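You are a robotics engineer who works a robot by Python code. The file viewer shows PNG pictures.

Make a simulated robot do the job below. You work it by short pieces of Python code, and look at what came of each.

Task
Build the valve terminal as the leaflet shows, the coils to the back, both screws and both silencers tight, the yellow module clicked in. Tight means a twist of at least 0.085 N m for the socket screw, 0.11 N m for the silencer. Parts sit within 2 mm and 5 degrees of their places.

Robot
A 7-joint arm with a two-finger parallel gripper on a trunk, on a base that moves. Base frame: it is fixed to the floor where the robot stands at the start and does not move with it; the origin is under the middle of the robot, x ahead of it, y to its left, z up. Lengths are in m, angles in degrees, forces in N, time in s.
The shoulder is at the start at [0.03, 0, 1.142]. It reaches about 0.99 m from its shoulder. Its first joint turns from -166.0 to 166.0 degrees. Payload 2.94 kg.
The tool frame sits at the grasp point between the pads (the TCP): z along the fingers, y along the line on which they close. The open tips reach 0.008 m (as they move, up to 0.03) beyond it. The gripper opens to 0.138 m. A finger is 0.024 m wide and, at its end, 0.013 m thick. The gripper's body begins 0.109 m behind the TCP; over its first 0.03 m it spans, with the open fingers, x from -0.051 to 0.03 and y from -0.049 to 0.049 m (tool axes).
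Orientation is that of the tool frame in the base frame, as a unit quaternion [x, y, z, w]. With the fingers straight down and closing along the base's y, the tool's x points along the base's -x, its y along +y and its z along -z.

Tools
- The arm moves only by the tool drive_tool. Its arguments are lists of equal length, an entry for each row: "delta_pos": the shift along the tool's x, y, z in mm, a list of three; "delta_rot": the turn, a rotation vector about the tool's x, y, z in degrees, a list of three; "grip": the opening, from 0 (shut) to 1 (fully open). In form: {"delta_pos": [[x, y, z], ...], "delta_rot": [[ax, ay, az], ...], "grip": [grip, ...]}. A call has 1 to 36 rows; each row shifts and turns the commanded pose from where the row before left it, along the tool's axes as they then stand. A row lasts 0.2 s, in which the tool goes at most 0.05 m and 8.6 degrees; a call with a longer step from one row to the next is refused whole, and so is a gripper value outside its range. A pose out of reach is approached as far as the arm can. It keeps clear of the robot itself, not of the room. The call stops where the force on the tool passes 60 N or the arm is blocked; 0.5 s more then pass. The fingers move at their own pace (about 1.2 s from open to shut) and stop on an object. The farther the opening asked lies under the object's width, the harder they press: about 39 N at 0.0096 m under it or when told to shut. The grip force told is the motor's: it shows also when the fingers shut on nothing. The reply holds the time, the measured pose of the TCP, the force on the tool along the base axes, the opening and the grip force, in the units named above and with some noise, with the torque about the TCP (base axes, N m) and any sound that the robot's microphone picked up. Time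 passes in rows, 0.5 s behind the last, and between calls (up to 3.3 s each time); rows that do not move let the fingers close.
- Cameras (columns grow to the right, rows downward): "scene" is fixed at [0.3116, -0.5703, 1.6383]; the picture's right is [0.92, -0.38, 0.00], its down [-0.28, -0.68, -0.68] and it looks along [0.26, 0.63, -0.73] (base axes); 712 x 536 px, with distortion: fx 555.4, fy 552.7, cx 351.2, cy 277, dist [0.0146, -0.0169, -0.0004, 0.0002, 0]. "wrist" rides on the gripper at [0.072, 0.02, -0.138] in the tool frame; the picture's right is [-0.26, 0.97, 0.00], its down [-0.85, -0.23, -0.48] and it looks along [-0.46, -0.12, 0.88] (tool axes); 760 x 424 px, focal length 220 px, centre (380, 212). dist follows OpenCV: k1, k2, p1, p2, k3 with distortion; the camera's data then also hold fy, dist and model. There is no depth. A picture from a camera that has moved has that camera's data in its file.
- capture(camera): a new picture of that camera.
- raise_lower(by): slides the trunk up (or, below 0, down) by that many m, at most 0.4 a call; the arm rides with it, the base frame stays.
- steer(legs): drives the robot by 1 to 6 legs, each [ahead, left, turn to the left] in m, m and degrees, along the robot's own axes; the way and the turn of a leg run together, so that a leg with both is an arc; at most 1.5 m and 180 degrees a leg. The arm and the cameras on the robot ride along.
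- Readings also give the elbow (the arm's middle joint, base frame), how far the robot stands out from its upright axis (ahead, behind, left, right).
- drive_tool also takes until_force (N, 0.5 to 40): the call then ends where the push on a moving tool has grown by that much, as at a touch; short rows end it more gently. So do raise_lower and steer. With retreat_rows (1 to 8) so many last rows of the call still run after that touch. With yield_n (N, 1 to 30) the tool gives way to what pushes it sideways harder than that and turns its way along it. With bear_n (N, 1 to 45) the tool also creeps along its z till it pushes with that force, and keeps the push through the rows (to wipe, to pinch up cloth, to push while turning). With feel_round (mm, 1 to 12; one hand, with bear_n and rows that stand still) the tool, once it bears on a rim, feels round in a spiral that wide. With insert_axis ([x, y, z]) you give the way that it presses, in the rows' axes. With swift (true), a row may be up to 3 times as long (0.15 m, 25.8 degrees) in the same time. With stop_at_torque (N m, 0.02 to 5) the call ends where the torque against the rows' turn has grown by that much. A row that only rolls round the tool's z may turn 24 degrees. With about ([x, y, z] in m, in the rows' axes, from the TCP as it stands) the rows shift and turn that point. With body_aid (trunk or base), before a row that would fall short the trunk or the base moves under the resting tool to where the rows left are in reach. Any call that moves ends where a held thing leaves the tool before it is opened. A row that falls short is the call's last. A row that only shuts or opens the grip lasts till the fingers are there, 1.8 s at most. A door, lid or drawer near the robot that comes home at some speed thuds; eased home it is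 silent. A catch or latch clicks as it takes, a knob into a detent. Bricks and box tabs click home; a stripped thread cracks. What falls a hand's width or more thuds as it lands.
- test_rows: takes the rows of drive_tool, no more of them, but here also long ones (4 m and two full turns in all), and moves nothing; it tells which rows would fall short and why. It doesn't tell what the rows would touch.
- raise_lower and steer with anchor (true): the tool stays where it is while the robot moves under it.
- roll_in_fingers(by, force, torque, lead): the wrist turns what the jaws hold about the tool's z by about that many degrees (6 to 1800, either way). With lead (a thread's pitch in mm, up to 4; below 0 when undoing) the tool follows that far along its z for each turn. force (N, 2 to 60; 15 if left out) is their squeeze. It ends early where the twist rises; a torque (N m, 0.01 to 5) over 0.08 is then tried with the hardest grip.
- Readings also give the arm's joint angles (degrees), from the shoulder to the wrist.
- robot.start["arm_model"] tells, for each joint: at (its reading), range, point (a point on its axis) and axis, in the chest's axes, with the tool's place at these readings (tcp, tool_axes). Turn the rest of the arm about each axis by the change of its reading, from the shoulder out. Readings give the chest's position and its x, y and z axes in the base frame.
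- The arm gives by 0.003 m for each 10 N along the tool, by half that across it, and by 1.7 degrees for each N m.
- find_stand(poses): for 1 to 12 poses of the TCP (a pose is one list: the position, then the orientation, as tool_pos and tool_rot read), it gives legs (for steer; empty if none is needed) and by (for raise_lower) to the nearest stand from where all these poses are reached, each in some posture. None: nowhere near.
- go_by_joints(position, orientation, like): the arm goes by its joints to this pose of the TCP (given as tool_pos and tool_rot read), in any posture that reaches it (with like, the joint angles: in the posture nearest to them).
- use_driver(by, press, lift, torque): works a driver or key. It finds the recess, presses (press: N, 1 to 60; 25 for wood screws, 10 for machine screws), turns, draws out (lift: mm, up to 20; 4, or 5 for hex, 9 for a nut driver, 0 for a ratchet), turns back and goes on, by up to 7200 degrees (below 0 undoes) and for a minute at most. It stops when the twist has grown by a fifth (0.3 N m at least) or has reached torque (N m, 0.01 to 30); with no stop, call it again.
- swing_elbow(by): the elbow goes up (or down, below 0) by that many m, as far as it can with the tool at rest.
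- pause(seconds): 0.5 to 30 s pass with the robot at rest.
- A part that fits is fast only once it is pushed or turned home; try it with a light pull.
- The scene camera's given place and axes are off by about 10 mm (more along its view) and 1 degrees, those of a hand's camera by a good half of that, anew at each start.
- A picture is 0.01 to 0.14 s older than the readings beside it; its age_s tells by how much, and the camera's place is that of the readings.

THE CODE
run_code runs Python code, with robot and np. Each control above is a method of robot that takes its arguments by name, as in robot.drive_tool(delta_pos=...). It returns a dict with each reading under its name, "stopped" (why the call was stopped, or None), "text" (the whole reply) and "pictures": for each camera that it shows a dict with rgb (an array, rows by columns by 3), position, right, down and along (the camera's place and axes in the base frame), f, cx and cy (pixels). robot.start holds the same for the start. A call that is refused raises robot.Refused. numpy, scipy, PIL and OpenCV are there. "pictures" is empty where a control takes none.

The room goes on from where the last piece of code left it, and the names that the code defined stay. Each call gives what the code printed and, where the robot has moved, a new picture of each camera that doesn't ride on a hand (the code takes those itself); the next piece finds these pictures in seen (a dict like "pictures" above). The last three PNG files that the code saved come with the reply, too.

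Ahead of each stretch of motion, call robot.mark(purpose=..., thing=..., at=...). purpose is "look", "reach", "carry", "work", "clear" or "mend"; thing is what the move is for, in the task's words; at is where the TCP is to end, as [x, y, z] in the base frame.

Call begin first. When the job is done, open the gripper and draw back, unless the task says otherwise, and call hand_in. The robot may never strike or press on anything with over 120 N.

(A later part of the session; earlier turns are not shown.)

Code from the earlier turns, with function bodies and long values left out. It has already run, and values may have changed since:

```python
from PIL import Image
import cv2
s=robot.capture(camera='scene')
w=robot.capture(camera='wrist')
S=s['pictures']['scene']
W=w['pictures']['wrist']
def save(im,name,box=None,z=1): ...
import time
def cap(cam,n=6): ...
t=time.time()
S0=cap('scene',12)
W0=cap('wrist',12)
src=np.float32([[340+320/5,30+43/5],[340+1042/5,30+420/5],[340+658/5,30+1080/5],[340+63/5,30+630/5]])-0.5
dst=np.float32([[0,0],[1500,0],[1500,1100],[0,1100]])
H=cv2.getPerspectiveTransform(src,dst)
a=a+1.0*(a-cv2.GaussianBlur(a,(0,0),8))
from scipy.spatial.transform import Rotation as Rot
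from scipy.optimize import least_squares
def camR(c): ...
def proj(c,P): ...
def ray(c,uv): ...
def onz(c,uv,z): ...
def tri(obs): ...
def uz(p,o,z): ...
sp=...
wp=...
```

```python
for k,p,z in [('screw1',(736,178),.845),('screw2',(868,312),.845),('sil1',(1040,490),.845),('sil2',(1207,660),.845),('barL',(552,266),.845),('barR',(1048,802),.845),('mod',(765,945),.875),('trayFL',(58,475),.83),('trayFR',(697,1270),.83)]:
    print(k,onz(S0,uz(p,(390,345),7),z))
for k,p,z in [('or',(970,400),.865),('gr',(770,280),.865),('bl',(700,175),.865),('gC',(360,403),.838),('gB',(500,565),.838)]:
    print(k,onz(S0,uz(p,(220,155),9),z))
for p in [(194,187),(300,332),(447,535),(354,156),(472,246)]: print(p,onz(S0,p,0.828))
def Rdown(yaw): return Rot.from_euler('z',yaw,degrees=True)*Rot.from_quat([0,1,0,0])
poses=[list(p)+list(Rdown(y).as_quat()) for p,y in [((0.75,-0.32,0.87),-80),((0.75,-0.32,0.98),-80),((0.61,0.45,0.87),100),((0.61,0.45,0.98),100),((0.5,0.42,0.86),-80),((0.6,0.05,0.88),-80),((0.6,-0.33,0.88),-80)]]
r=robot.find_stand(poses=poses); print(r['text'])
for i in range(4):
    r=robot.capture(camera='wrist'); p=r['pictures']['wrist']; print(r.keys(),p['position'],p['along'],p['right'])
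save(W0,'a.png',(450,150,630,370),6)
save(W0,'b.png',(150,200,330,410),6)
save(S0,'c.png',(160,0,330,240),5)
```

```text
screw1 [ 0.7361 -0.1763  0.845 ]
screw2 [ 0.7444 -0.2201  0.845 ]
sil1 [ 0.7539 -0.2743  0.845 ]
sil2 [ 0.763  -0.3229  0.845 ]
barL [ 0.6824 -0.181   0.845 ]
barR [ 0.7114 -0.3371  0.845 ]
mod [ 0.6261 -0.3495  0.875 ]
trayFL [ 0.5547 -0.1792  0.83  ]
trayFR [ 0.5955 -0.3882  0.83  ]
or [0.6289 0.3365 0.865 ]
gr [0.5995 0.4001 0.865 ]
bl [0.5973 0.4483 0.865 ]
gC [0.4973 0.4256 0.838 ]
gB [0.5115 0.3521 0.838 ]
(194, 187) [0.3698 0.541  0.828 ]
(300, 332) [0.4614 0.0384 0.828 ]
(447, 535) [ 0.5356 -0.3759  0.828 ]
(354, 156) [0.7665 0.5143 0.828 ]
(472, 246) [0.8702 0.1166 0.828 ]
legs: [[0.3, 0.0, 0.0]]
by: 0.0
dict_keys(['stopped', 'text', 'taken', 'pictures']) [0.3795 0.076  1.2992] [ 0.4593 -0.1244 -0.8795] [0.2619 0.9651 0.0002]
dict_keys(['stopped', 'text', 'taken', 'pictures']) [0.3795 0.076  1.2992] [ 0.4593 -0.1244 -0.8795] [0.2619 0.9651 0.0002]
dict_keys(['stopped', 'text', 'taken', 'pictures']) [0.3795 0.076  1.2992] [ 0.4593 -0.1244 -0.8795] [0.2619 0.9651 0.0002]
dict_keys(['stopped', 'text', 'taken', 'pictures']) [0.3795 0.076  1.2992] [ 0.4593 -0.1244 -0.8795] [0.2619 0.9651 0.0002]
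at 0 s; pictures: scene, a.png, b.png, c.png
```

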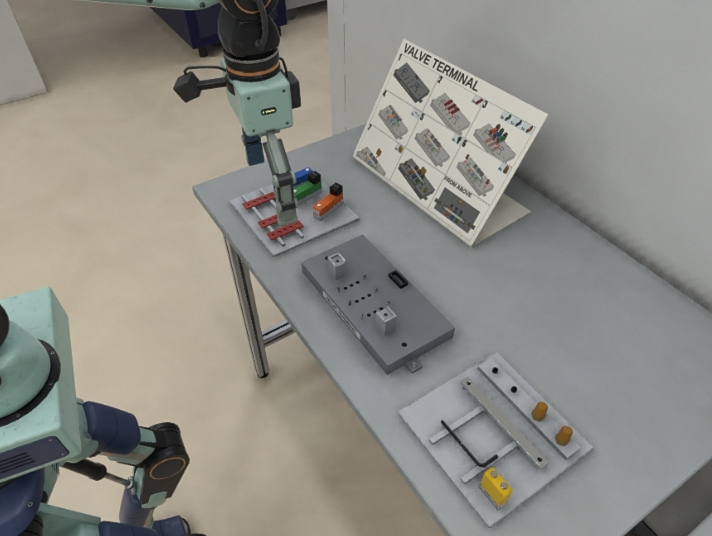

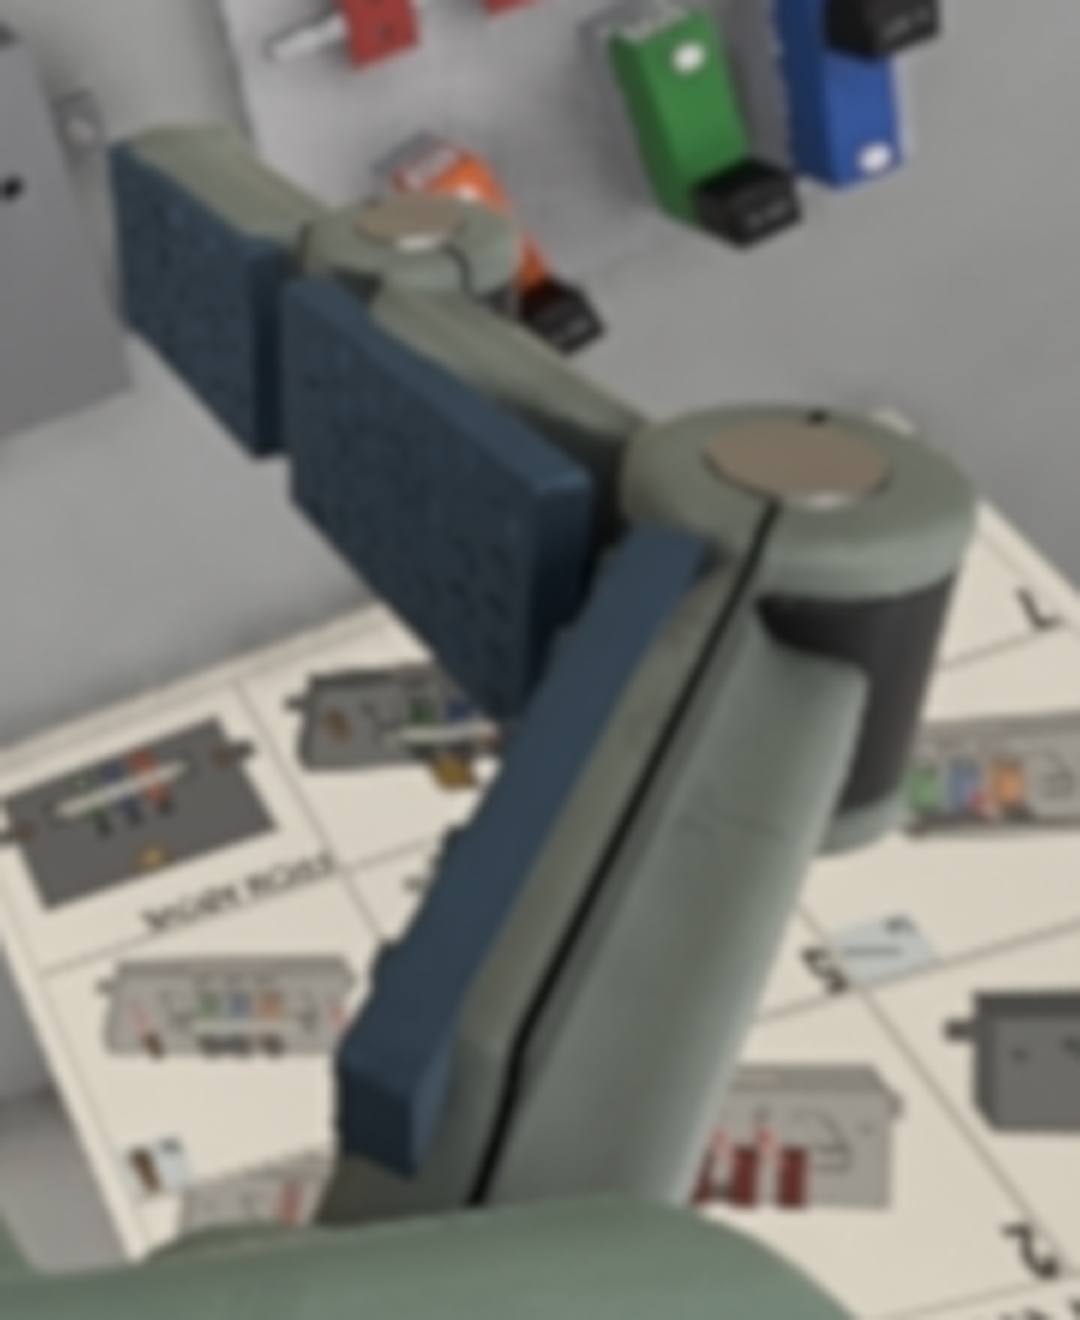

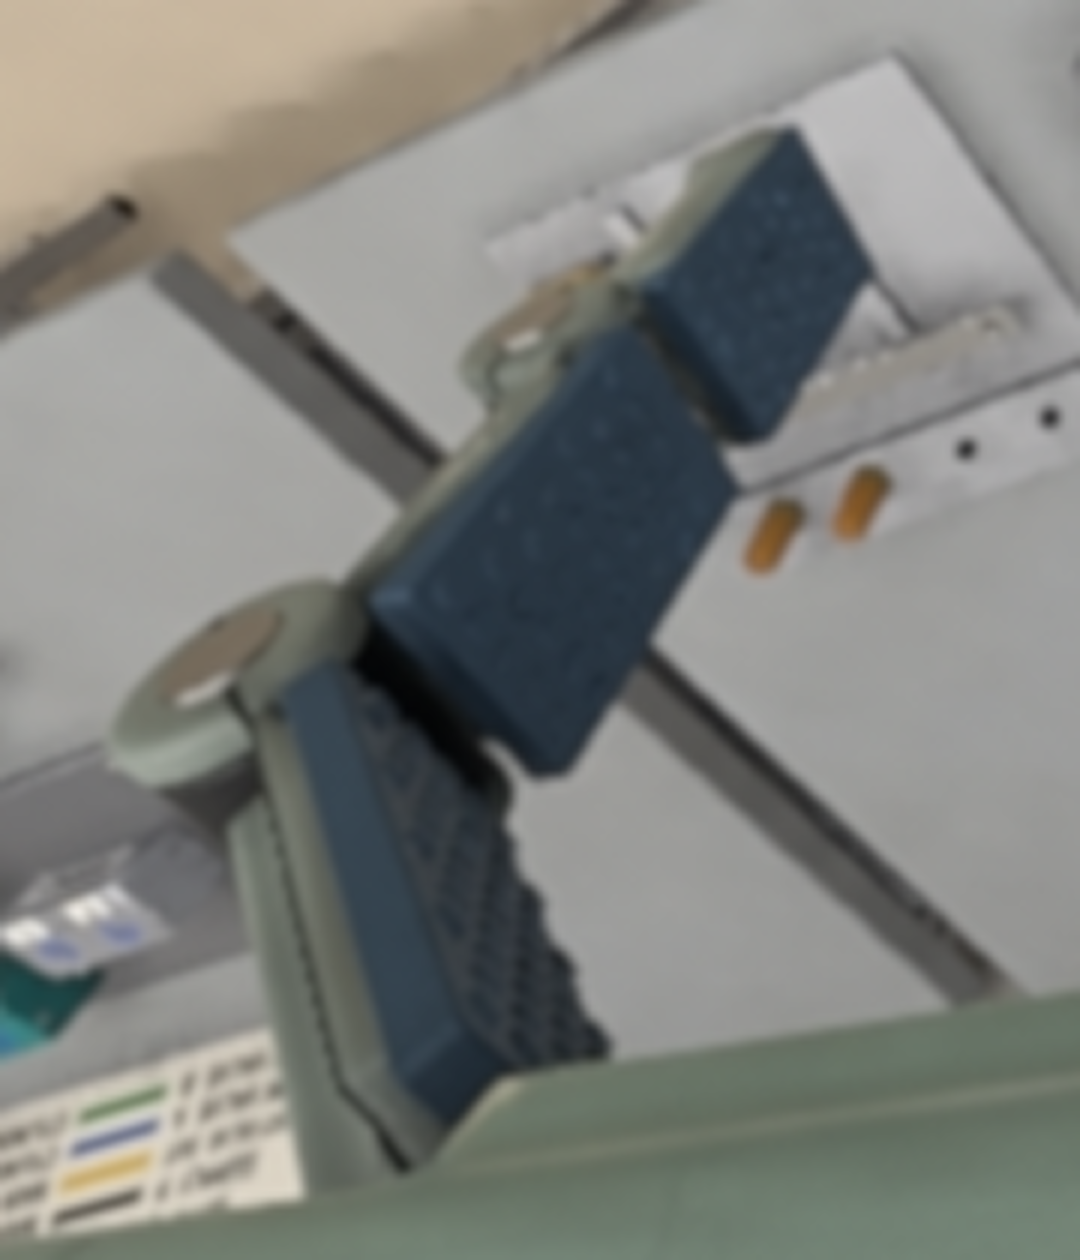

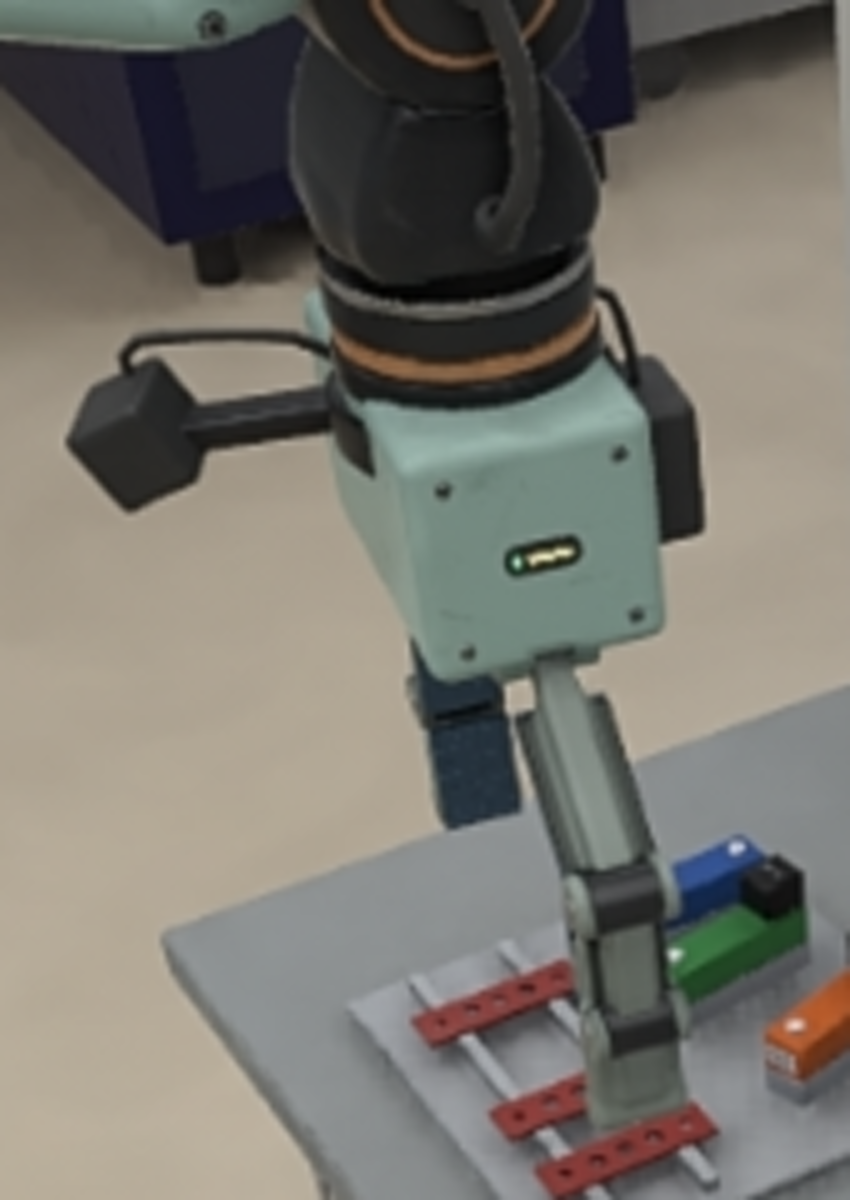

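```python
LOG=[]
def show(r):
    global last
    last=r; LOG.append({k:v for k,v in r.items() if k!='pictures'})
    R=Rot.from_quat(r['tool_rot']); e=(R*Rot.from_quat([0,1,0,0]).inv()).as_euler('zyx',degrees=True)
    print('t',r['clock'],'pos',r['tool_pos'],'yaw,ty,tx',np.round(e,2),'F',r['wrist_force'],'M',r.get('moment'),'open',r['opening'],'gf',r['gripper_force'],'stop:',r['stopped'])
    known=('clock','tool_pos','tool_rot','wrist_force','moment','opening','gripper_force','joint angles','elbow','trunk travel','robot x','stands out','chest')
    for l in r['text'].split('\n'):
        if not l.startswith(known): print('   >',l)
robot.mark(purpose='reach',thing='work stand at the bench',at=[0.621,0.036,1.16])
r=robot.steer(legs=[[0.17,-0.02,0]]); print(r['text']); show(r)
VIEWS={}
def snap(name,n=6,scene=True):
    w=cap('wrist',n); w['tp']=np.array(last['tool_pos']); w['tq']=np.array(last['tool_rot']); w['open']=last['opening']; w['joints']=last['joint angles']
    VIEWS[name]=w
    if scene:
        s=cap('scene',n); s['tp']=w['tp']; s['tq']=w['tq']; s['open']=w['open']; VIEWS['s'+name]=s
    return w
W0['tp']=np.array(robot.start['tool_pos']);W0['tq']=np.array(robot.start['tool_rot']);W0['open']=0.138;VIEWS['0']=W0
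S0['tp']=W0['tp'];S0['tq']=W0['tq'];S0['open']=0.138;VIEWS['s0']=S0
w=snap('1',10)
for v in (W0,w):
    R=Rot.from_quat(v['tq']); print(R.inv().apply(v['position']-v['tp']), R.as_matrix().T@camR(v))
save(w,'a.png',None,2)
```

```text
clock: 1.7
tool_pos: [0.6218, 0.0368, 1.1618]
tool_rot: [-0.001, 1.0, 0.0, 0.0]
wrist_force: [0.4, -0.5, -0.7]
moment: [0.02, 0.02, -0.02]
opening: 0.138
gripper_force: 0.0
joint angles: [-22.1, 7.2, -15.9, 98.8, 2.1, 74.3, 5.7]
elbow: [0.2786, -0.0002, 1.4961]
trunk travel left (down, up): [-0.362, 0.091]
robot x, y, heading: [0.1691, -0.0152, -0.1]
stands out: [0.501, 0.283, 0.283, 0.283]
chest position: [0.1717, -0.0206, 1.141]
chest axes: [[1.0, 0.0019, -0.0002], [-0.0019, 1.0, 0.0], [0.0002, 0.0, 1.0]]
t 1.7 pos [0.6218, 0.0368, 1.1618] yaw,ty,tx [ 0.11  0.   -0.  ] F [0.4, -0.5, -0.7] M [0.02, 0.02, -0.02] open 0.138 gf 0.0 stop: None
[ 0.0715  0.0197 -0.1377] [[-0.2619 -0.8488 -0.4593]
 [ 0.9651 -0.2304 -0.1244]
 [-0.0002 -0.4759  0.8795]]
[ 0.0706  0.0207 -0.1368] [[-0.2607 -0.8495 -0.4586]
 [ 0.9655 -0.2297 -0.1234]
 [-0.0005 -0.4748  0.88  ]]
at 2 s; pictures: scene, a.png
```

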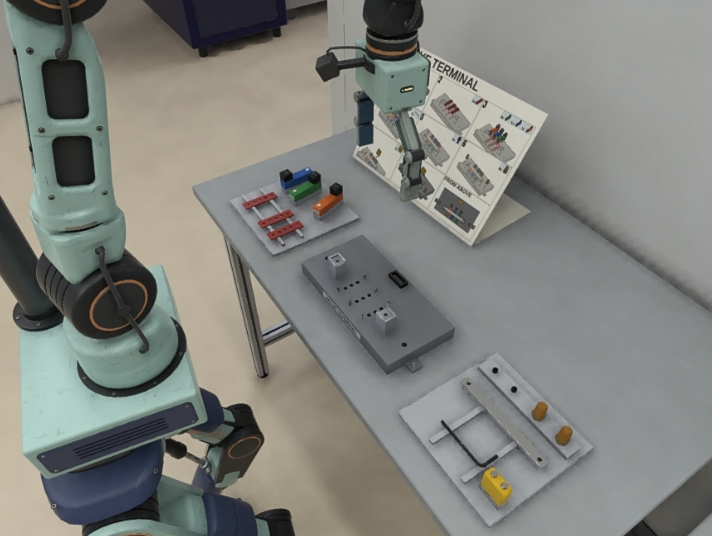

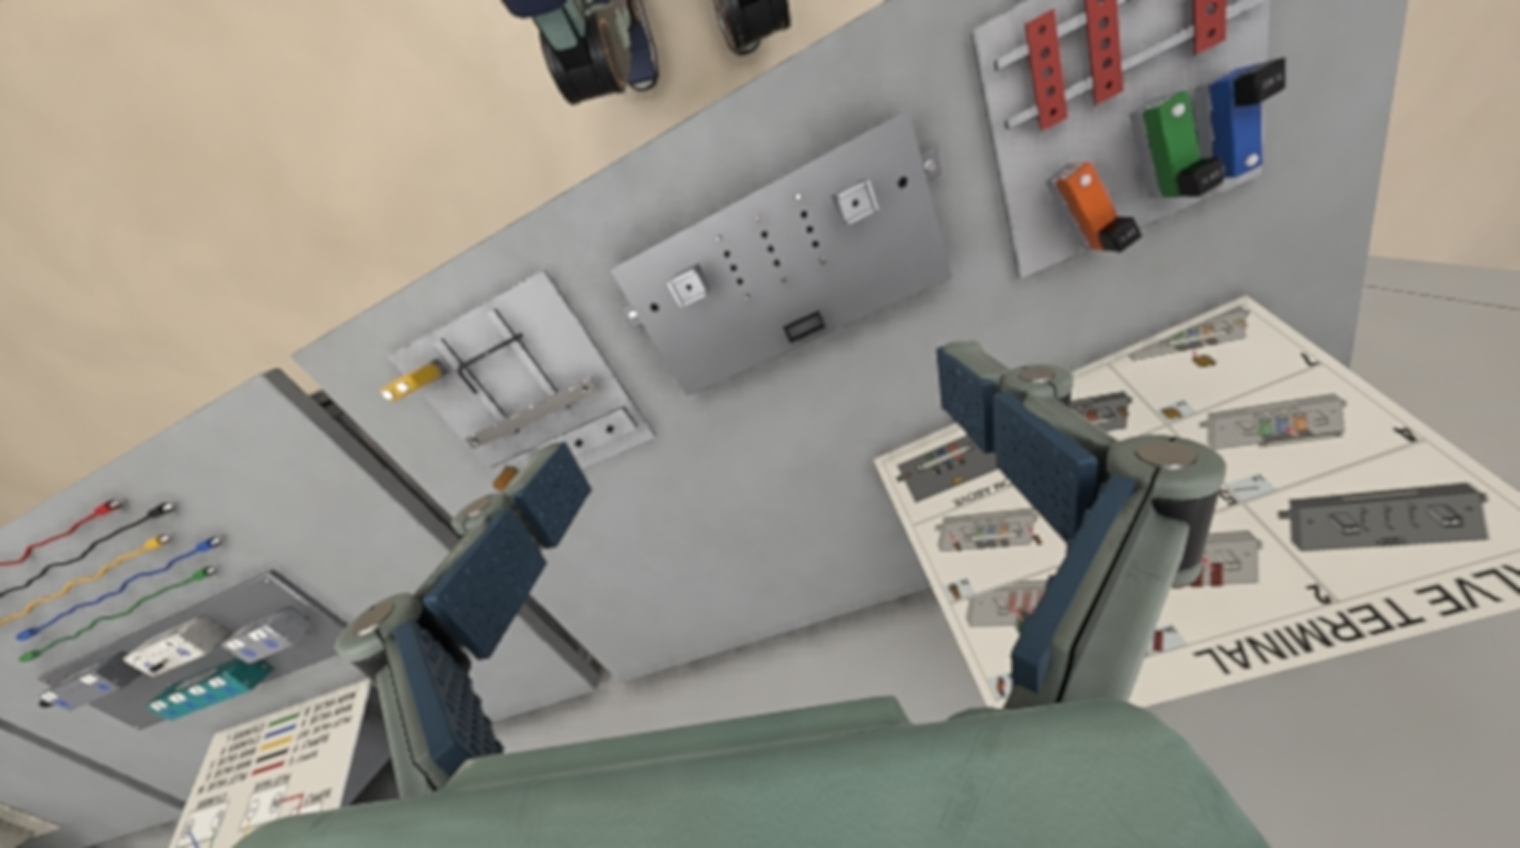

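```python
from scipy.spatial.transform import Slerp
R0=Rot.from_quat([0,1,0,0])
X0p=R0.inv().apply(W0['position']-W0['tp']); X0R=Rot.from_matrix(R0.as_matrix().T@camR(W0))
def toolpose(w):
    R=Rot.from_matrix(camR(w))*X0R.inv(); return w['position']-R.apply(X0p),R
def eul(R): return (R*R0.inv()).as_euler('zyx',degrees=True)
def now():
    w=robot.capture(camera='wrist')['pictures']['wrist']; return toolpose(w)
print(toolpose(VIEWS['1'])[0],eul(toolpose(VIEWS['1'])[1])); p,R=now(); print(p,eul(R))
CMD={'p':p,'R':R,'g':1.0}
def curve(pts,rad):
    pts=[np.array(p,float) for p in pts]; out=[pts[0]]
    for i in range(1,len(pts)-1):
        a,b,c=pts[i-1],pts[i],pts[i+1]
        la,lc=np.linalg.norm(b-a),np.linalg.norm(c-b)
        ra=min(rad,la*0.5); rc=min(rad,lc*0.5)
        s=b+(a-b)/max(la,1e-9)*ra; e=b+(c-b)/max(lc,1e-9)*rc
        for t in np.linspace(0,1,12): out.append((1-t)**2*s+2*t*(1-t)*b+t*t*e)
    out.append(pts[-1]); return np.array(out)
def plan(way,R1=None,g=None,v=0.035,wv=7.0,rad=0.05,rot_span=(0,1),g_span=(0,1),nmin=1,turn=None):
    p0,Ra,g0=CMD['p'],CMD['R'],CMD['g']
    R1=Ra if R1 is None else R1; g=g0 if g is None else g
    C=curve([p0]+list(way),rad); d=np.r_[0,np.cumsum(np.linalg.norm(np.diff(C,axis=0),axis=1))]; L=d[-1]
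    if turn is None: rz=np.zeros(3)
    else: rz=np.array([0,0,np.radians(turn)])
    rv=(R1*(Rot.from_rotvec(rz)*Ra).inv()).as_rotvec()
    n=nmin
    while True:
        t=np.arange(n+1)/n
        s=t if n<3 else 0.45*t+0.55*(3*t*t-2*t**3)
        P=np.stack([np.interp(s*L,d,C[:,k]) for k in range(3)],1) if L>1e-9 else np.tile(p0,(n+1,1))
        u=np.clip((t-rot_span[0])/(rot_span[1]-rot_span[0]),0,1); u=0.7*u+0.3*(3*u*u-2*u**3)
        Rs=[Rot.from_rotvec(rv*x)*Rot.from_rotvec(rz*x)*Ra for x in u]
        dr=[np.degrees((Rs[i].inv()*Rs[i+1]).as_rotvec()) for i in range(n)]
        if np.linalg.norm(np.diff(P,axis=0),axis=1).max()<=v+1e-9 and np.linalg.norm(dr,axis=1).max()<=wv: break
        n+=1
    dp=[Rs[i].inv().apply(P[i+1]-P[i])*1000 for i in range(n)]
    gs=g0+(g-g0)*np.clip((t[1:]-g_span[0])/(g_span[1]-g_span[0]),0,1)
    return dict(delta_pos=[list(map(float,x)) for x in dp],delta_rot=[list(map(float,x)) for x in dr],grip=[float(x) for x in gs]),P[-1],R1,g
def go(way,R1=None,g=None,still=0,opts={},**kw):
    if np.ndim(way)==1: way=[way]
    rows,p,R,g=plan(way,R1,g,**kw)
    for i in range(still):
        rows['delta_pos'].append([0,0,0]);rows['delta_rot'].append([0,0,0]);rows['grip'].append(float(g))
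    n=len(rows['grip'])
    for i in range(0,n,36):
        r=robot.drive_tool(**{k:v[i:i+36] for k,v in rows.items()},**opts)
        if r['stopped']: break
    show(r); CMD.update(p=p,R=R,g=g)
    pn,Rn=now(); print('  rows',n,'cam-tool',pn,eul(Rn).round(2),'err mm',((pn-p)*1000).round(2))
    if r['stopped']: CMD.update(p=pn,R=Rn)
    return r
robot.mark(purpose='reach',thing='first gasket',at=[0.526,0.309,0.865])
go([0.578,0.16,1.03],Rdown(-38),0.82); w=snap('2',8); save(w,'a.png',None,2)
go([0.530,0.295,0.95],Rdown(-79.5),0.68); w=snap('3',8); save(w,'b.png',None,2)
print(last['text'],last['pictures'].keys())
```

```text
[0.6226 0.038  1.1608] [0.1819 0.0601 0.0324]
[0.6226 0.038  1.1608] [0.1819 0.0601 0.0324]
t 3.6 pos [0.5785, 0.1573, 1.0308] yaw,ty,tx [-38.43  -0.14  -0.29] F [-0.3, -0.3, 0.3] M [0.01, 0.0, -0.01] open 0.1127 gf 0.1 stop: None
   > joints allow a turn about the tool's z of: [120.0, -240.0]
  rows 7 cam-tool [0.5789 0.1593 1.0302] [-38.39   0.01  -0.29] err mm [ 0.88 -0.73  0.19]
t 5.5 pos [0.5297, 0.2931, 0.9508] yaw,ty,tx [-79.45  -0.41  -0.04] F [0.0, 0.6, -0.8] M [0.03, -0.03, -0.01] open 0.0939 gf 0.1 stop: None
   > joints allow a turn about the tool's z of: [100.0, -350.0]
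  rows 7 cam-tool [0.53   0.2947 0.9517] [-79.57  -0.34  -0.  ] err mm [-0.02 -0.29  1.66]
clock: 5.5
tool_pos: [0.5297, 0.2931, 0.9508]
tool_rot: [0.639, 0.769, 0.002, 0.003]
wrist_force: [0.0, 0.6, -0.8]
moment: [0.03, -0.03, -0.01]
opening: 0.0939
gripper_force: 0.1
joint angles: [-54.6, 26.1, -13.1, 110.8, 7.9, 43.9, 116.7]
elbow: [0.315, 0.1273, 1.4516]
joints allow a turn about the tool's z of: [100.0, -350.0]
trunk travel left (down, up): [-0.362, 0.091]
robot x, y, heading: [0.1747, -0.0185, -0.0]
stands out: [0.428, 0.283, 0.412, 0.283]
chest position: [0.1722, -0.0208, 1.141]
chest axes: [[1.0, 0.0018, 0.0], [-0.0018, 1.0, 0.0001], [0.0, -0.0001, 1.0]] dict_keys([])
at 5 s; pictures: scene, a.png, b.png
```

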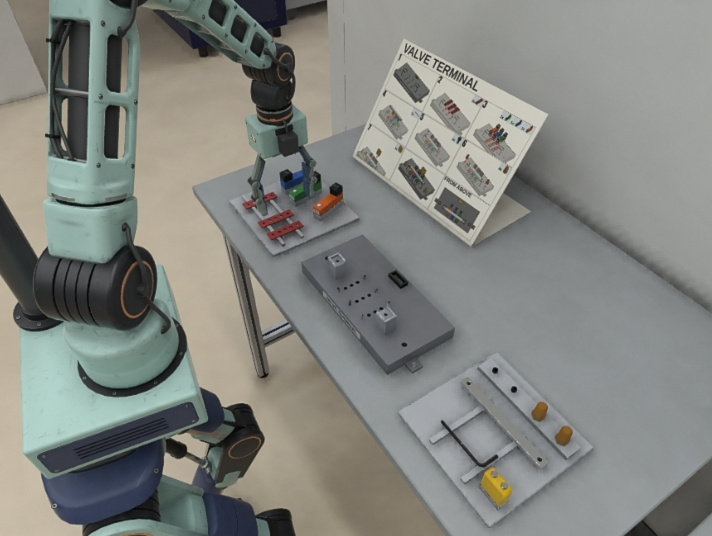

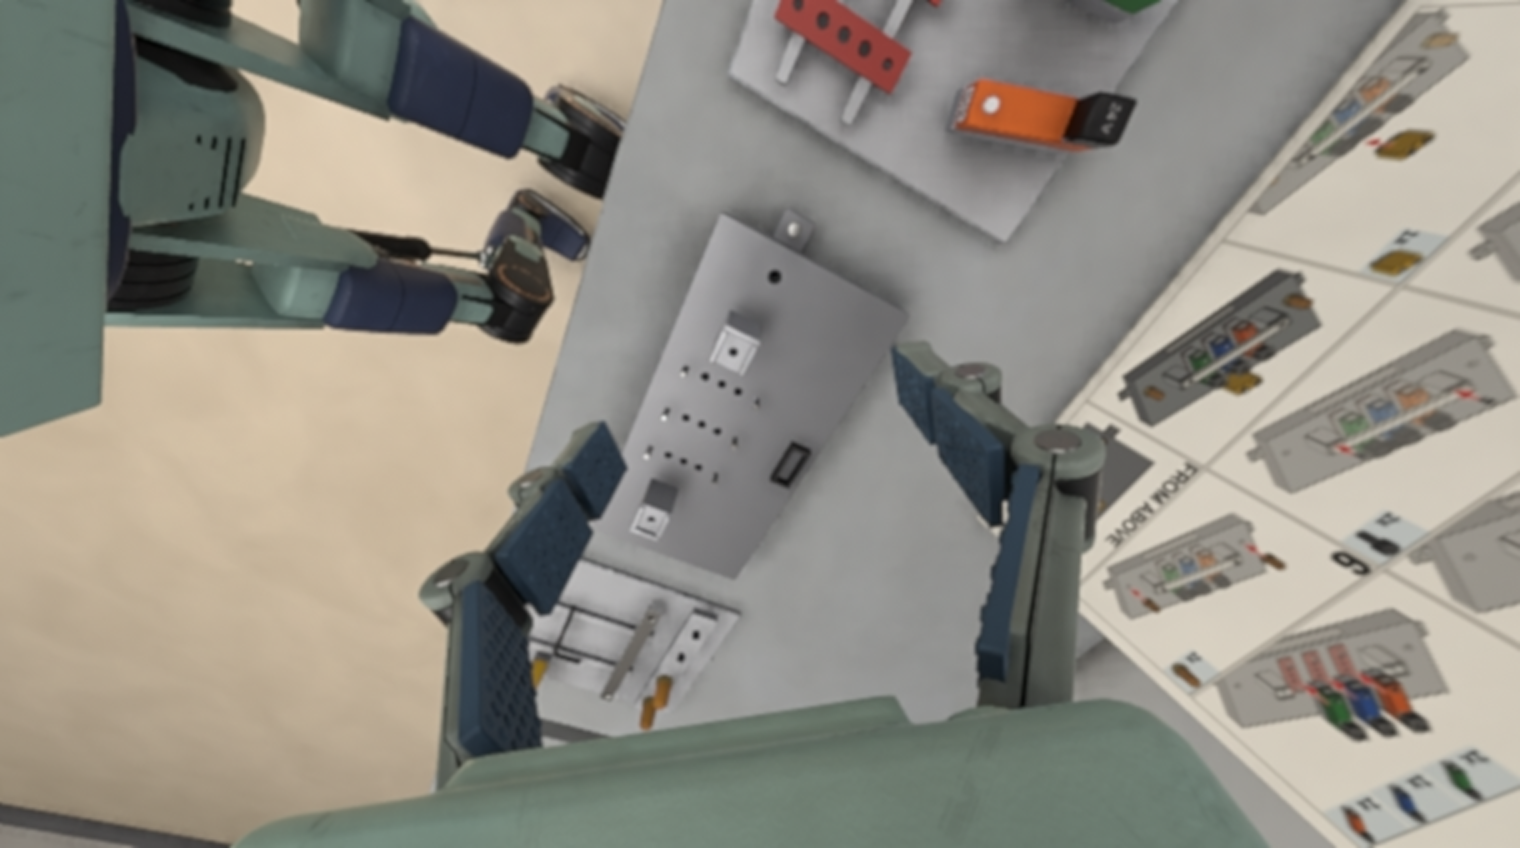

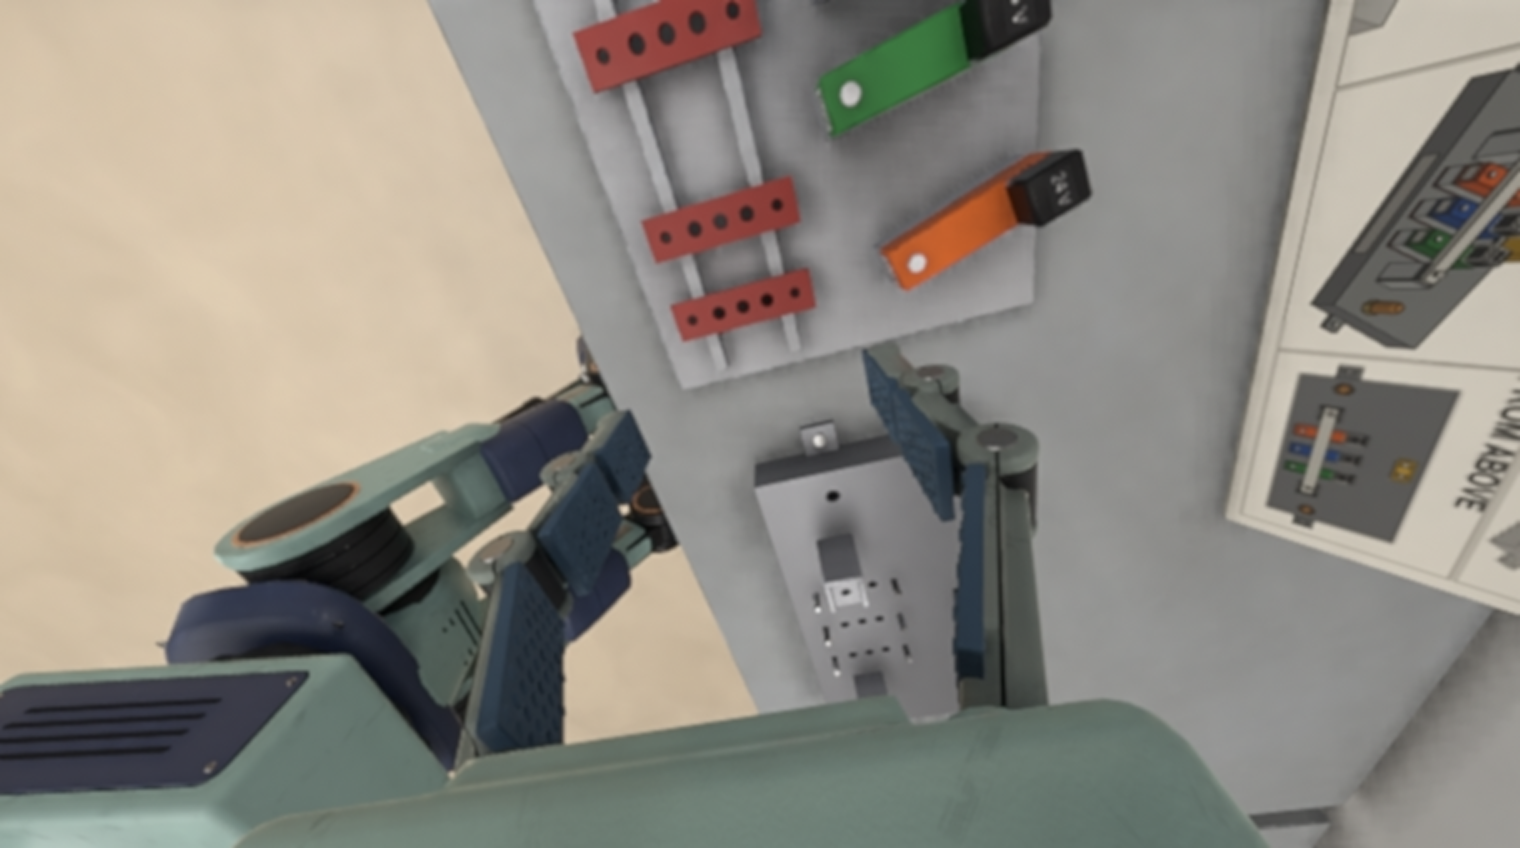

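```python
def chan(v,kind):
    f=v['f32']
    if kind=='red': return f[...,0]-0.5*(f[...,1]+f[...,2])
    if kind=='min': return f.min(2)
    if kind=='b': return f[...,2]
    if kind=='r': return f[...,0]
    return f@np.float32([.3,.55,.15])
def blob(v,uv,r,kind='g',sign=-1,win=None):
    im=chan(v,kind); uv=np.array(uv,float); win=win or (r*1.3+2.2)
    for it in range(2):
        x0,y0=np.round(uv).astype(int); k=int(np.ceil(win))
        ys,xs=np.mgrid[y0-k:y0+k+1,x0-k:x0+k+1]
        m=((xs-uv[0])**2+(ys-uv[1])**2<=win**2)&(xs>=0)&(ys>=0)&(xs<im.shape[1])&(ys<im.shape[0])
        xs,ys=xs[m],ys[m]; z=im[ys,xs]
        def f(q):
            dx,dy=xs-q[0],ys-q[1]
            rho=np.sqrt((dx*q[2]+dy*q[4])**2+(dy*q[3]+dx*q[4])**2+1e-9)
            return q[5]+q[6]*(xs-x0)+q[7]*(ys-y0)+q[8]*np.exp(-0.693*rho**q[9])-z
        q0=[uv[0],uv[1],1/r,1/r,0,np.median(z),0,0,sign*np.ptp(z),2.5]
        s=least_squares(lambda q:np.r_[f(q),q[6]*3,q[7]*3,(q[9]-2.5)*2],q0); uv=s.x[:2]
    return uv
OBS={}
def add(view,name,uv,r=None,kind='g',sign=-1,sig=0.15,win=None):
    u=np.array(uv,float) if r is None else blob(VIEWS[view],uv,r,kind,sign,win)
    if np.linalg.norm(u-uv)>2.0: print('far',view,name,uv,u); return
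    OBS[(view,name)]=(u,sig)
ports=['pL0','pL1','pL2','pM0','pM1','pM2','pR0','pR1','pR2']
for n,p in zip(ports+['sL','sR','hL','hR'],[(502,712),(513,740),(525,766),(419,748),(431,774),(443,799),(338,782),(352,807),(365,832),(709,657),(182,877),(612,725),(263,870)]): add('0',n,uz(p,(310,50),5),1.6,win=3.3)
for n,p in zip(ports+['sL','sR','hL','hR'],[(804,214),(810,229),(815,244),(764,234),(770,248),(776,263),(727,253),(733,267),(739,281),(902,182),(654,307),(855,203),(689,287)]): add('1',n,uz(p,(0,0),2),1.8,win=3.8)
for n,p in zip(ports+['sL','hL','hR'],[(705,376),(721,384),(738,391),(685,417),(701,424),(717,431),(668,454),(683,461),(698,467),(774,276),(733,352),(651,519)]): add('2',n,uz(p,(0,0),2),3 if n=='sL' else 1.8,win=6 if n=='sL' else 3.8)
for n,p in zip(['pM0','pM1','pM2','pR0','pR1','pR2','sL','hL'],[(845,624),(862,621),(879,618),(852,655),(869,652),(885,649),(832,495),(846,592)]): add('3',n,uz(p,(0,0),2),3 if n=='sL' else 1.8,win=6 if n=='sL' else 3.8)
for n,p in zip(['pL0','pL1','pL2','pM0','pM1','pM2','pR0','sR','hL','hR'],[(404,506),(452,482),(500,458),(495,610),(544,586),(593,561),(591,720),(874,957),(339,289),(725,717)]): add('s0',n,uz(p,(295,225),8),2.5 if n=='sR' else 1.6,win=5 if n=='sR' else 3.2)
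for g,pts,r in [('gA',[(692,320),(719,313),(743,306),(767,300),(795,293)],3),('gB',[(665,237),(694,229),(720,221),(746,213),(777,204)],3.2),('gC',[(603,56),(636,44),(666,33),(697,22),(732,10)],4)]:
    for i,p in enumerate(pts): add('3',f'{g}{i}',uz(p,(0,0),2),r,'red',sig=0.25,win=r*2)
for i,p in list(enumerate([None,(822,20),(843,34),(864,48),(887,64)]))[1:]: add('2',f'gA{i}',uz(p,(0,0),2),3,'red',sig=0.25,win=6.3)
for i,p in enumerate([(1042,30),(1045,53),(1047,72),(1050,91),(1053,111)]): add('1',f'gA{i}',uz(p,(0,0),2),2.4,'red',sig=0.3,win=4.7)
for i,p in list(enumerate([None,(1102,27),(1104,47),(1106,65),(1108,86)]))[1:]: add('1',f'gB{i}',uz(p,(0,0),2),2.4,'red',sig=0.3,win=4.7)
for g,pts in [('gA',[(993,388),(1001,427),(1008,461),(1014,492),(1020,527)]),('gB',[(1114,336),(1119,377),(1124,411),(1129,444),(1133,481)]),('gC',[(1331,237),(1333,281),(1335,318),(1337,354),(1339,393)])]:
    for i,p in list(enumerate(pts))[1:4]: add('0',f'{g}{i}',uz(p,(310,50),5),2,'red',sig=0.4,win=3.6)
# white buttons
for v,n,p,r in [('3','bO',(917,263),4.5),('3','bG',(850,93),6),('2','bO',(991,104),4.5),('1','bO',(1085,180),3),('1','bG',(1178,109),3.5),('1','bB',(1252,160),3.5)]: add(v,n,uz(p,(0,0),2),r,'min',1,sig=0.3,win=r*1.6)
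for n,p in [('bG',(1273,548)),('bB',(1429,632))]: add('0',n,uz(p,(310,50),5),2.5,'min',1,sig=0.3,win=4)
for n,p in [('bO',(891,451)),('bG',(675,322)),('bB',(786,131))]: add('s1',n,uz(p,(220,155),9),1.7,'min',1,sig=0.3,win=3)
for v,n,p in [('1','sc1',(610,428)),('1','sc2',(579,442)),('2','sc1',(696,635)),('2','sc2',(681,657)),('0','sc1',(650,539)),('0','sc2',(622,549))]: add(v,n,uz(p,(0,0),2),2,sig=0.25,win=4)
for n,p in [('sc1',(736,178)),('sc2',(868,312))]: add('s0',n,uz(p,(390,345),7),3,sig=0.25,win=6)
for i,p in enumerate([(479,715),(537,691),(586,668),(637,652),(695,629)]): add('s1',f'gA{i}',uz(p,(220,155),9),1.7,'red',sig=0.5,win=2.8)
for i,p in enumerate([(252,444),(310,421),(360,403),(410,383),(464,363)]): add('s1',f'gC{i}',uz(p,(220,155),9),1.7,'red',sig=0.5,win=2.8)
CAL={'wp':np.zeros(3),'wr':np.zeros(3),'wf':0.,'sp':np.zeros(3),'sr':np.zeros(3),'sf':0.}
DV={}
def fix(v,cal=None,d=None):
    cal=cal or CAL; c=dict(v); M=camR(v)
    if 'dist' in v:
        c['position']=v['position']+cal['sp']; M=Rot.from_rotvec(cal['sr']).as_matrix()@M; c['f']=v['f']*(1+cal['sf']); c['fy']=v['fy']*(1+cal['sf'])
    else:
        Rt=M@X0R.as_matrix().T
        c['position']=v['position']+Rt@cal['wp']; M=Rt@Rot.from_rotvec(cal['wr']).as_matrix()@X0R.as_matrix(); c['f']=v['f']*(1+cal['wf'])
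        if d is not None: c['position']=c['position']+d[:3]; M=Rot.from_rotvec(d[3:]).as_matrix()@M
    c['right'],c['down'],c['along']=M.T; return c
PT={}
def bundle(sp=0.0003,sr=0.0005,sf=0.005,verbose=True,extra=None):
    names=sorted({n for v,n in OBS}); names=[n for n in names if sum(k[1]==n for k in OBS)>=2]
    views=sorted({v for v,n in OBS}); wv=[v for v in views if not v.startswith('s')]
    P0=np.array([tri([(fix(VIEWS[v]),OBS[v,n][0]) for v in views if (v,n) in OBS])[0] for n in names])
    idx={v:[i for i,n in enumerate(names) if (v,n) in OBS] for v in views}
    U={v:np.array([OBS[v,names[i]][0] for i in idx[v]]) for v in views}; SG={v:np.array([OBS[v,names[i]][1] for i in idx[v]]) for v in views}
    flat=[names.index(n) for n in ports+['sL','sR']]
    def un(x): return dict(wp=x[0:3],wr=x[3:6],wf=x[6],sp=x[7:10],sr=x[10:13],sf=x[13]),{v:x[14+6*i:20+6*i] for i,v in enumerate(wv)},x[14+6*len(wv):].reshape(-1,3)
    def res(x):
        cal,dv,P=un(x); r=[cal['wp']/0.006,cal['wr']/0.012,[cal['wf']/sf],cal['sp']/0.012,cal['sr']/0.02,[cal['sf']/sf]]
        for v in wv: r+= [dv[v][:3]/sp,dv[v][3:]/sr]
        for v in views:
            if idx[v]: r.append(((proj(fix(VIEWS[v],cal,dv.get(v)),P[idx[v]])-U[v])/SG[v][:,None]).ravel())
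        r.append((P[flat,2]-P[flat,2].mean())/0.0002)
        if extra: r.append(extra(cal,dv,dict(zip(names,P))))
        return np.concatenate(r)
    x0=np.r_[np.zeros(14+6*len(wv)),P0.ravel()]
    s=least_squares(res,x0,x_scale=0.001); s=least_squares(res,s.x,x_scale=0.001,loss='soft_l1',f_scale=2)
    cal,dv,P=un(s.x); sd=np.sqrt(np.diag(np.linalg.inv(s.jac.T@s.jac))); cs,_,Ps=un(sd)
    CAL.update(cal); DV.update(dv); PT.update(zip(names,P))
    print('cost',s.cost,len(s.fun)-len(x0))
    for k in cal: print(k,np.round(cal[k]*1000,2),'+-',np.round(cs[k]*1000,2))
    for v in views:
        if idx[v]:
            e=proj(fix(VIEWS[v],cal,dv.get(v)),P[idx[v]])-U[v]; print(v,'rms',np.sqrt((e**2).mean()).round(3),np.round(dv.get(v,np.zeros(1))*1000,2),[(names[i],x.round(2)) for i,x,sg in zip(idx[v],e,SG[v]) if abs(x).max()>2.5*sg])
    if verbose:
        for n,p,q in zip(names,P,Ps): print(n,(p*1000).round(1),(q*1000).round(2))
bundle()
```

```text
far 1 gB1 [550.75  13.25] [551.1804  11.113 ]
far s1 gA0 [272.7778 234.    ] [178.9426   4.9566]
far s1 gA4 [296.7778 224.4444] [295.82   232.0883]
far s1 gC1 [254.     201.3333] [244.0639 369.3401]
far s1 gC3 [265.1111 197.1111] [267.5962 207.0252]
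far s1 gC4 [271.1111 194.8889] [276.5127 206.9599]
cost 35.54114772380646 146
wp [ 2.03  3.35 -0.09] +- [0.99 1.08 5.47]
wr [-2.5   8.48 -4.33] +- [1.92 1.78 2.55]
wf 2.33 +- 3.61
sp [ 1.72 -3.07 -1.17] +- [4.02 4.4  6.95]
sr [ 7.38  0.45 -4.78] +- [3.27 4.25 2.92]
sf -1.97 +- 4.64
0 rms 0.084 [-0.06  0.01 -0.21 -0.04  0.2  -0.23] []
1 rms 0.095 [ 0.11  0.03  0.12  0.13 -0.21 -3.25] []
2 rms 0.081 [-0.12 -0.03  0.14 -0.03  0.14  3.16] []
3 rms 0.06 [ 0.07 -0.01 -0.06 -0.06 -0.03  0.24] []
s0 rms 0.053 [0.] []
s1 rms 0.219 [0.] []
bB [633.3 471.  863. ] [1.22 1.95 5.87]
bG [579.8 404.1 864.1] [0.92 0.85 5.57]
bO [613.1 334.7 864.4] [0.77 0.66 5.53]
gA0 [495.9 309.3 837.4] [1.   0.82 5.55]
gA1 [511.8 312.2 837.7] [0.94 0.77 5.53]
gA2 [525.7 314.7 837.7] [0.91 0.75 5.53]
gA3 [539.5 317.3 837.7] [0.88 0.73 5.53]
gA4 [555.3 320.1 838. ] [0.85 0.71 5.54]
gB1 [504.3 356.7 837.5] [1.02 0.85 5.64]
gB2 [518.1 359.3 837.4] [0.97 0.83 5.57]
gB3 [532.  361.8 837.6] [0.95 0.81 5.57]
gB4 [547.8 364.7 837.9] [0.92 0.79 5.58]
gC0 [474.8 429.5 840.7] [1.22 1.08 5.75]
gC1 [489.8 433.2 837.2] [1.15 1.05 5.72]
gC2 [503.7 435.9 836.6] [1.11 1.04 5.69]
gC3 [517.6 438.2 837.6] [1.08 1.06 5.77]
hL [577.4 135.5 885.9] [0.72 0.62 5.47]
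hR [606.1 -21.9 885.8] [0.88 0.85 5.49]
pL0 [576.9  94.9 849.2] [0.78 0.68 5.49]
pL1 [590.8  97.3 849.3] [0.75 0.66 5.49]
pL2 [604.6  99.9 849.3] [0.73 0.64 5.5 ]
pM0 [584.   55.4 849.3] [0.8  0.73 5.49]
pM1 [597.9  58.  849.2] [0.78 0.71 5.49]
pM2 [611.7  60.4 849.3] [0.75 0.69 5.5 ]
pR0 [591.3  16.1 849.2] [0.85 0.8  5.5 ]
pR1 [605.1  18.6 849.3] [0.83 0.79 5.5 ]
pR2 [618.9  21.1 849.3] [0.8  0.77 5.5 ]
sL [574.4 186.  849.2] [0.73 0.59 5.49]
sR [621.1 -69.6 849.2] [0.98 0.98 5.5 ]
sc1 [ 741.6 -174.2  842.9] [1.23 1.33 5.62]
sc2 [ 749.6 -218.2  842.9] [1.33 1.46 5.64]
at 5 s; pictures: none, as the robot has not moved
```

```python
def crop(v,c,h,z,pts=None,gain=1.0,lines=None,gamma=1.0):
    if np.isscalar(h): h=(h,h)
    x0,y0=int(round(c[0]-h[0])),int(round(c[1]-h[1]))
    M=np.array([[z,0,(-x0+.5)*z-.5],[0,z,(-y0+.5)*z-.5]])
    a=cv2.warpAffine(v['f32'],M,(int(2*h[0]*z),int(2*h[1]*z)),flags=cv2.INTER_CUBIC)
    a=np.ascontiguousarray((np.clip(a*gain/255,0,1)**gamma*255).astype(np.uint8))
    T=lambda p:tuple(int(round(x*16)) for x in M@np.r_[p,1])
    for p in (pts if pts is not None else []): cv2.circle(a,T(p),40,(0,255,0),-1,cv2.LINE_AA,4)
    for l in (lines or []):
        for p,q in zip(l[:-1],l[1:]): cv2.line(a,T(p),T(q),(0,255,255),1,cv2.LINE_AA,4)
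    cv2.putText(a,f'{x0},{y0} x{z}',(4,16),0,0.55,(255,255,0),1,cv2.LINE_AA)
    return a
def tcam():
    v=dict(position=X0p,f=219.5,cx=380.,cy=212.); v['right'],v['down'],v['along']=X0R.as_matrix().T; return fix(v)
def tips(o,z,hw=0.012): return np.array([[hw,o/2,z],[-hw,o/2,z],[hw,-o/2,z],[-hw,-o/2,z]])
rows=[]
for n,z in [('1',0.008),('2',0.016),('3',0.021)]:
    v=VIEWS[n]; u=proj(tcam(),tips(v['open'],z))
    rows.append(np.vstack([crop(v,u[2:].mean(0),25,10,u,gamma=.7),crop(v,u[:2].mean(0),25,10,u,gamma=.7)]))
save(np.hstack(rows),'a.png')
rows=[]
for n,z in [('0',0.008),('1',0.008),('2',0.016),('3',0.021)]:
    v=VIEWS[n]; p,R=toolpose(v); u=proj(fix(S0),p+R.apply(tips(v['open'],z))); s=VIEWS['s'+n]
    rows.append(np.vstack([crop(s,u[2:].mean(0),20,10,u,gamma=.7),crop(s,u[:2].mean(0),20,10,u,gamma=.7)]))
save(np.hstack(rows),'b.png')
```

```text
at 5 s; pictures: a.png, b.png
```

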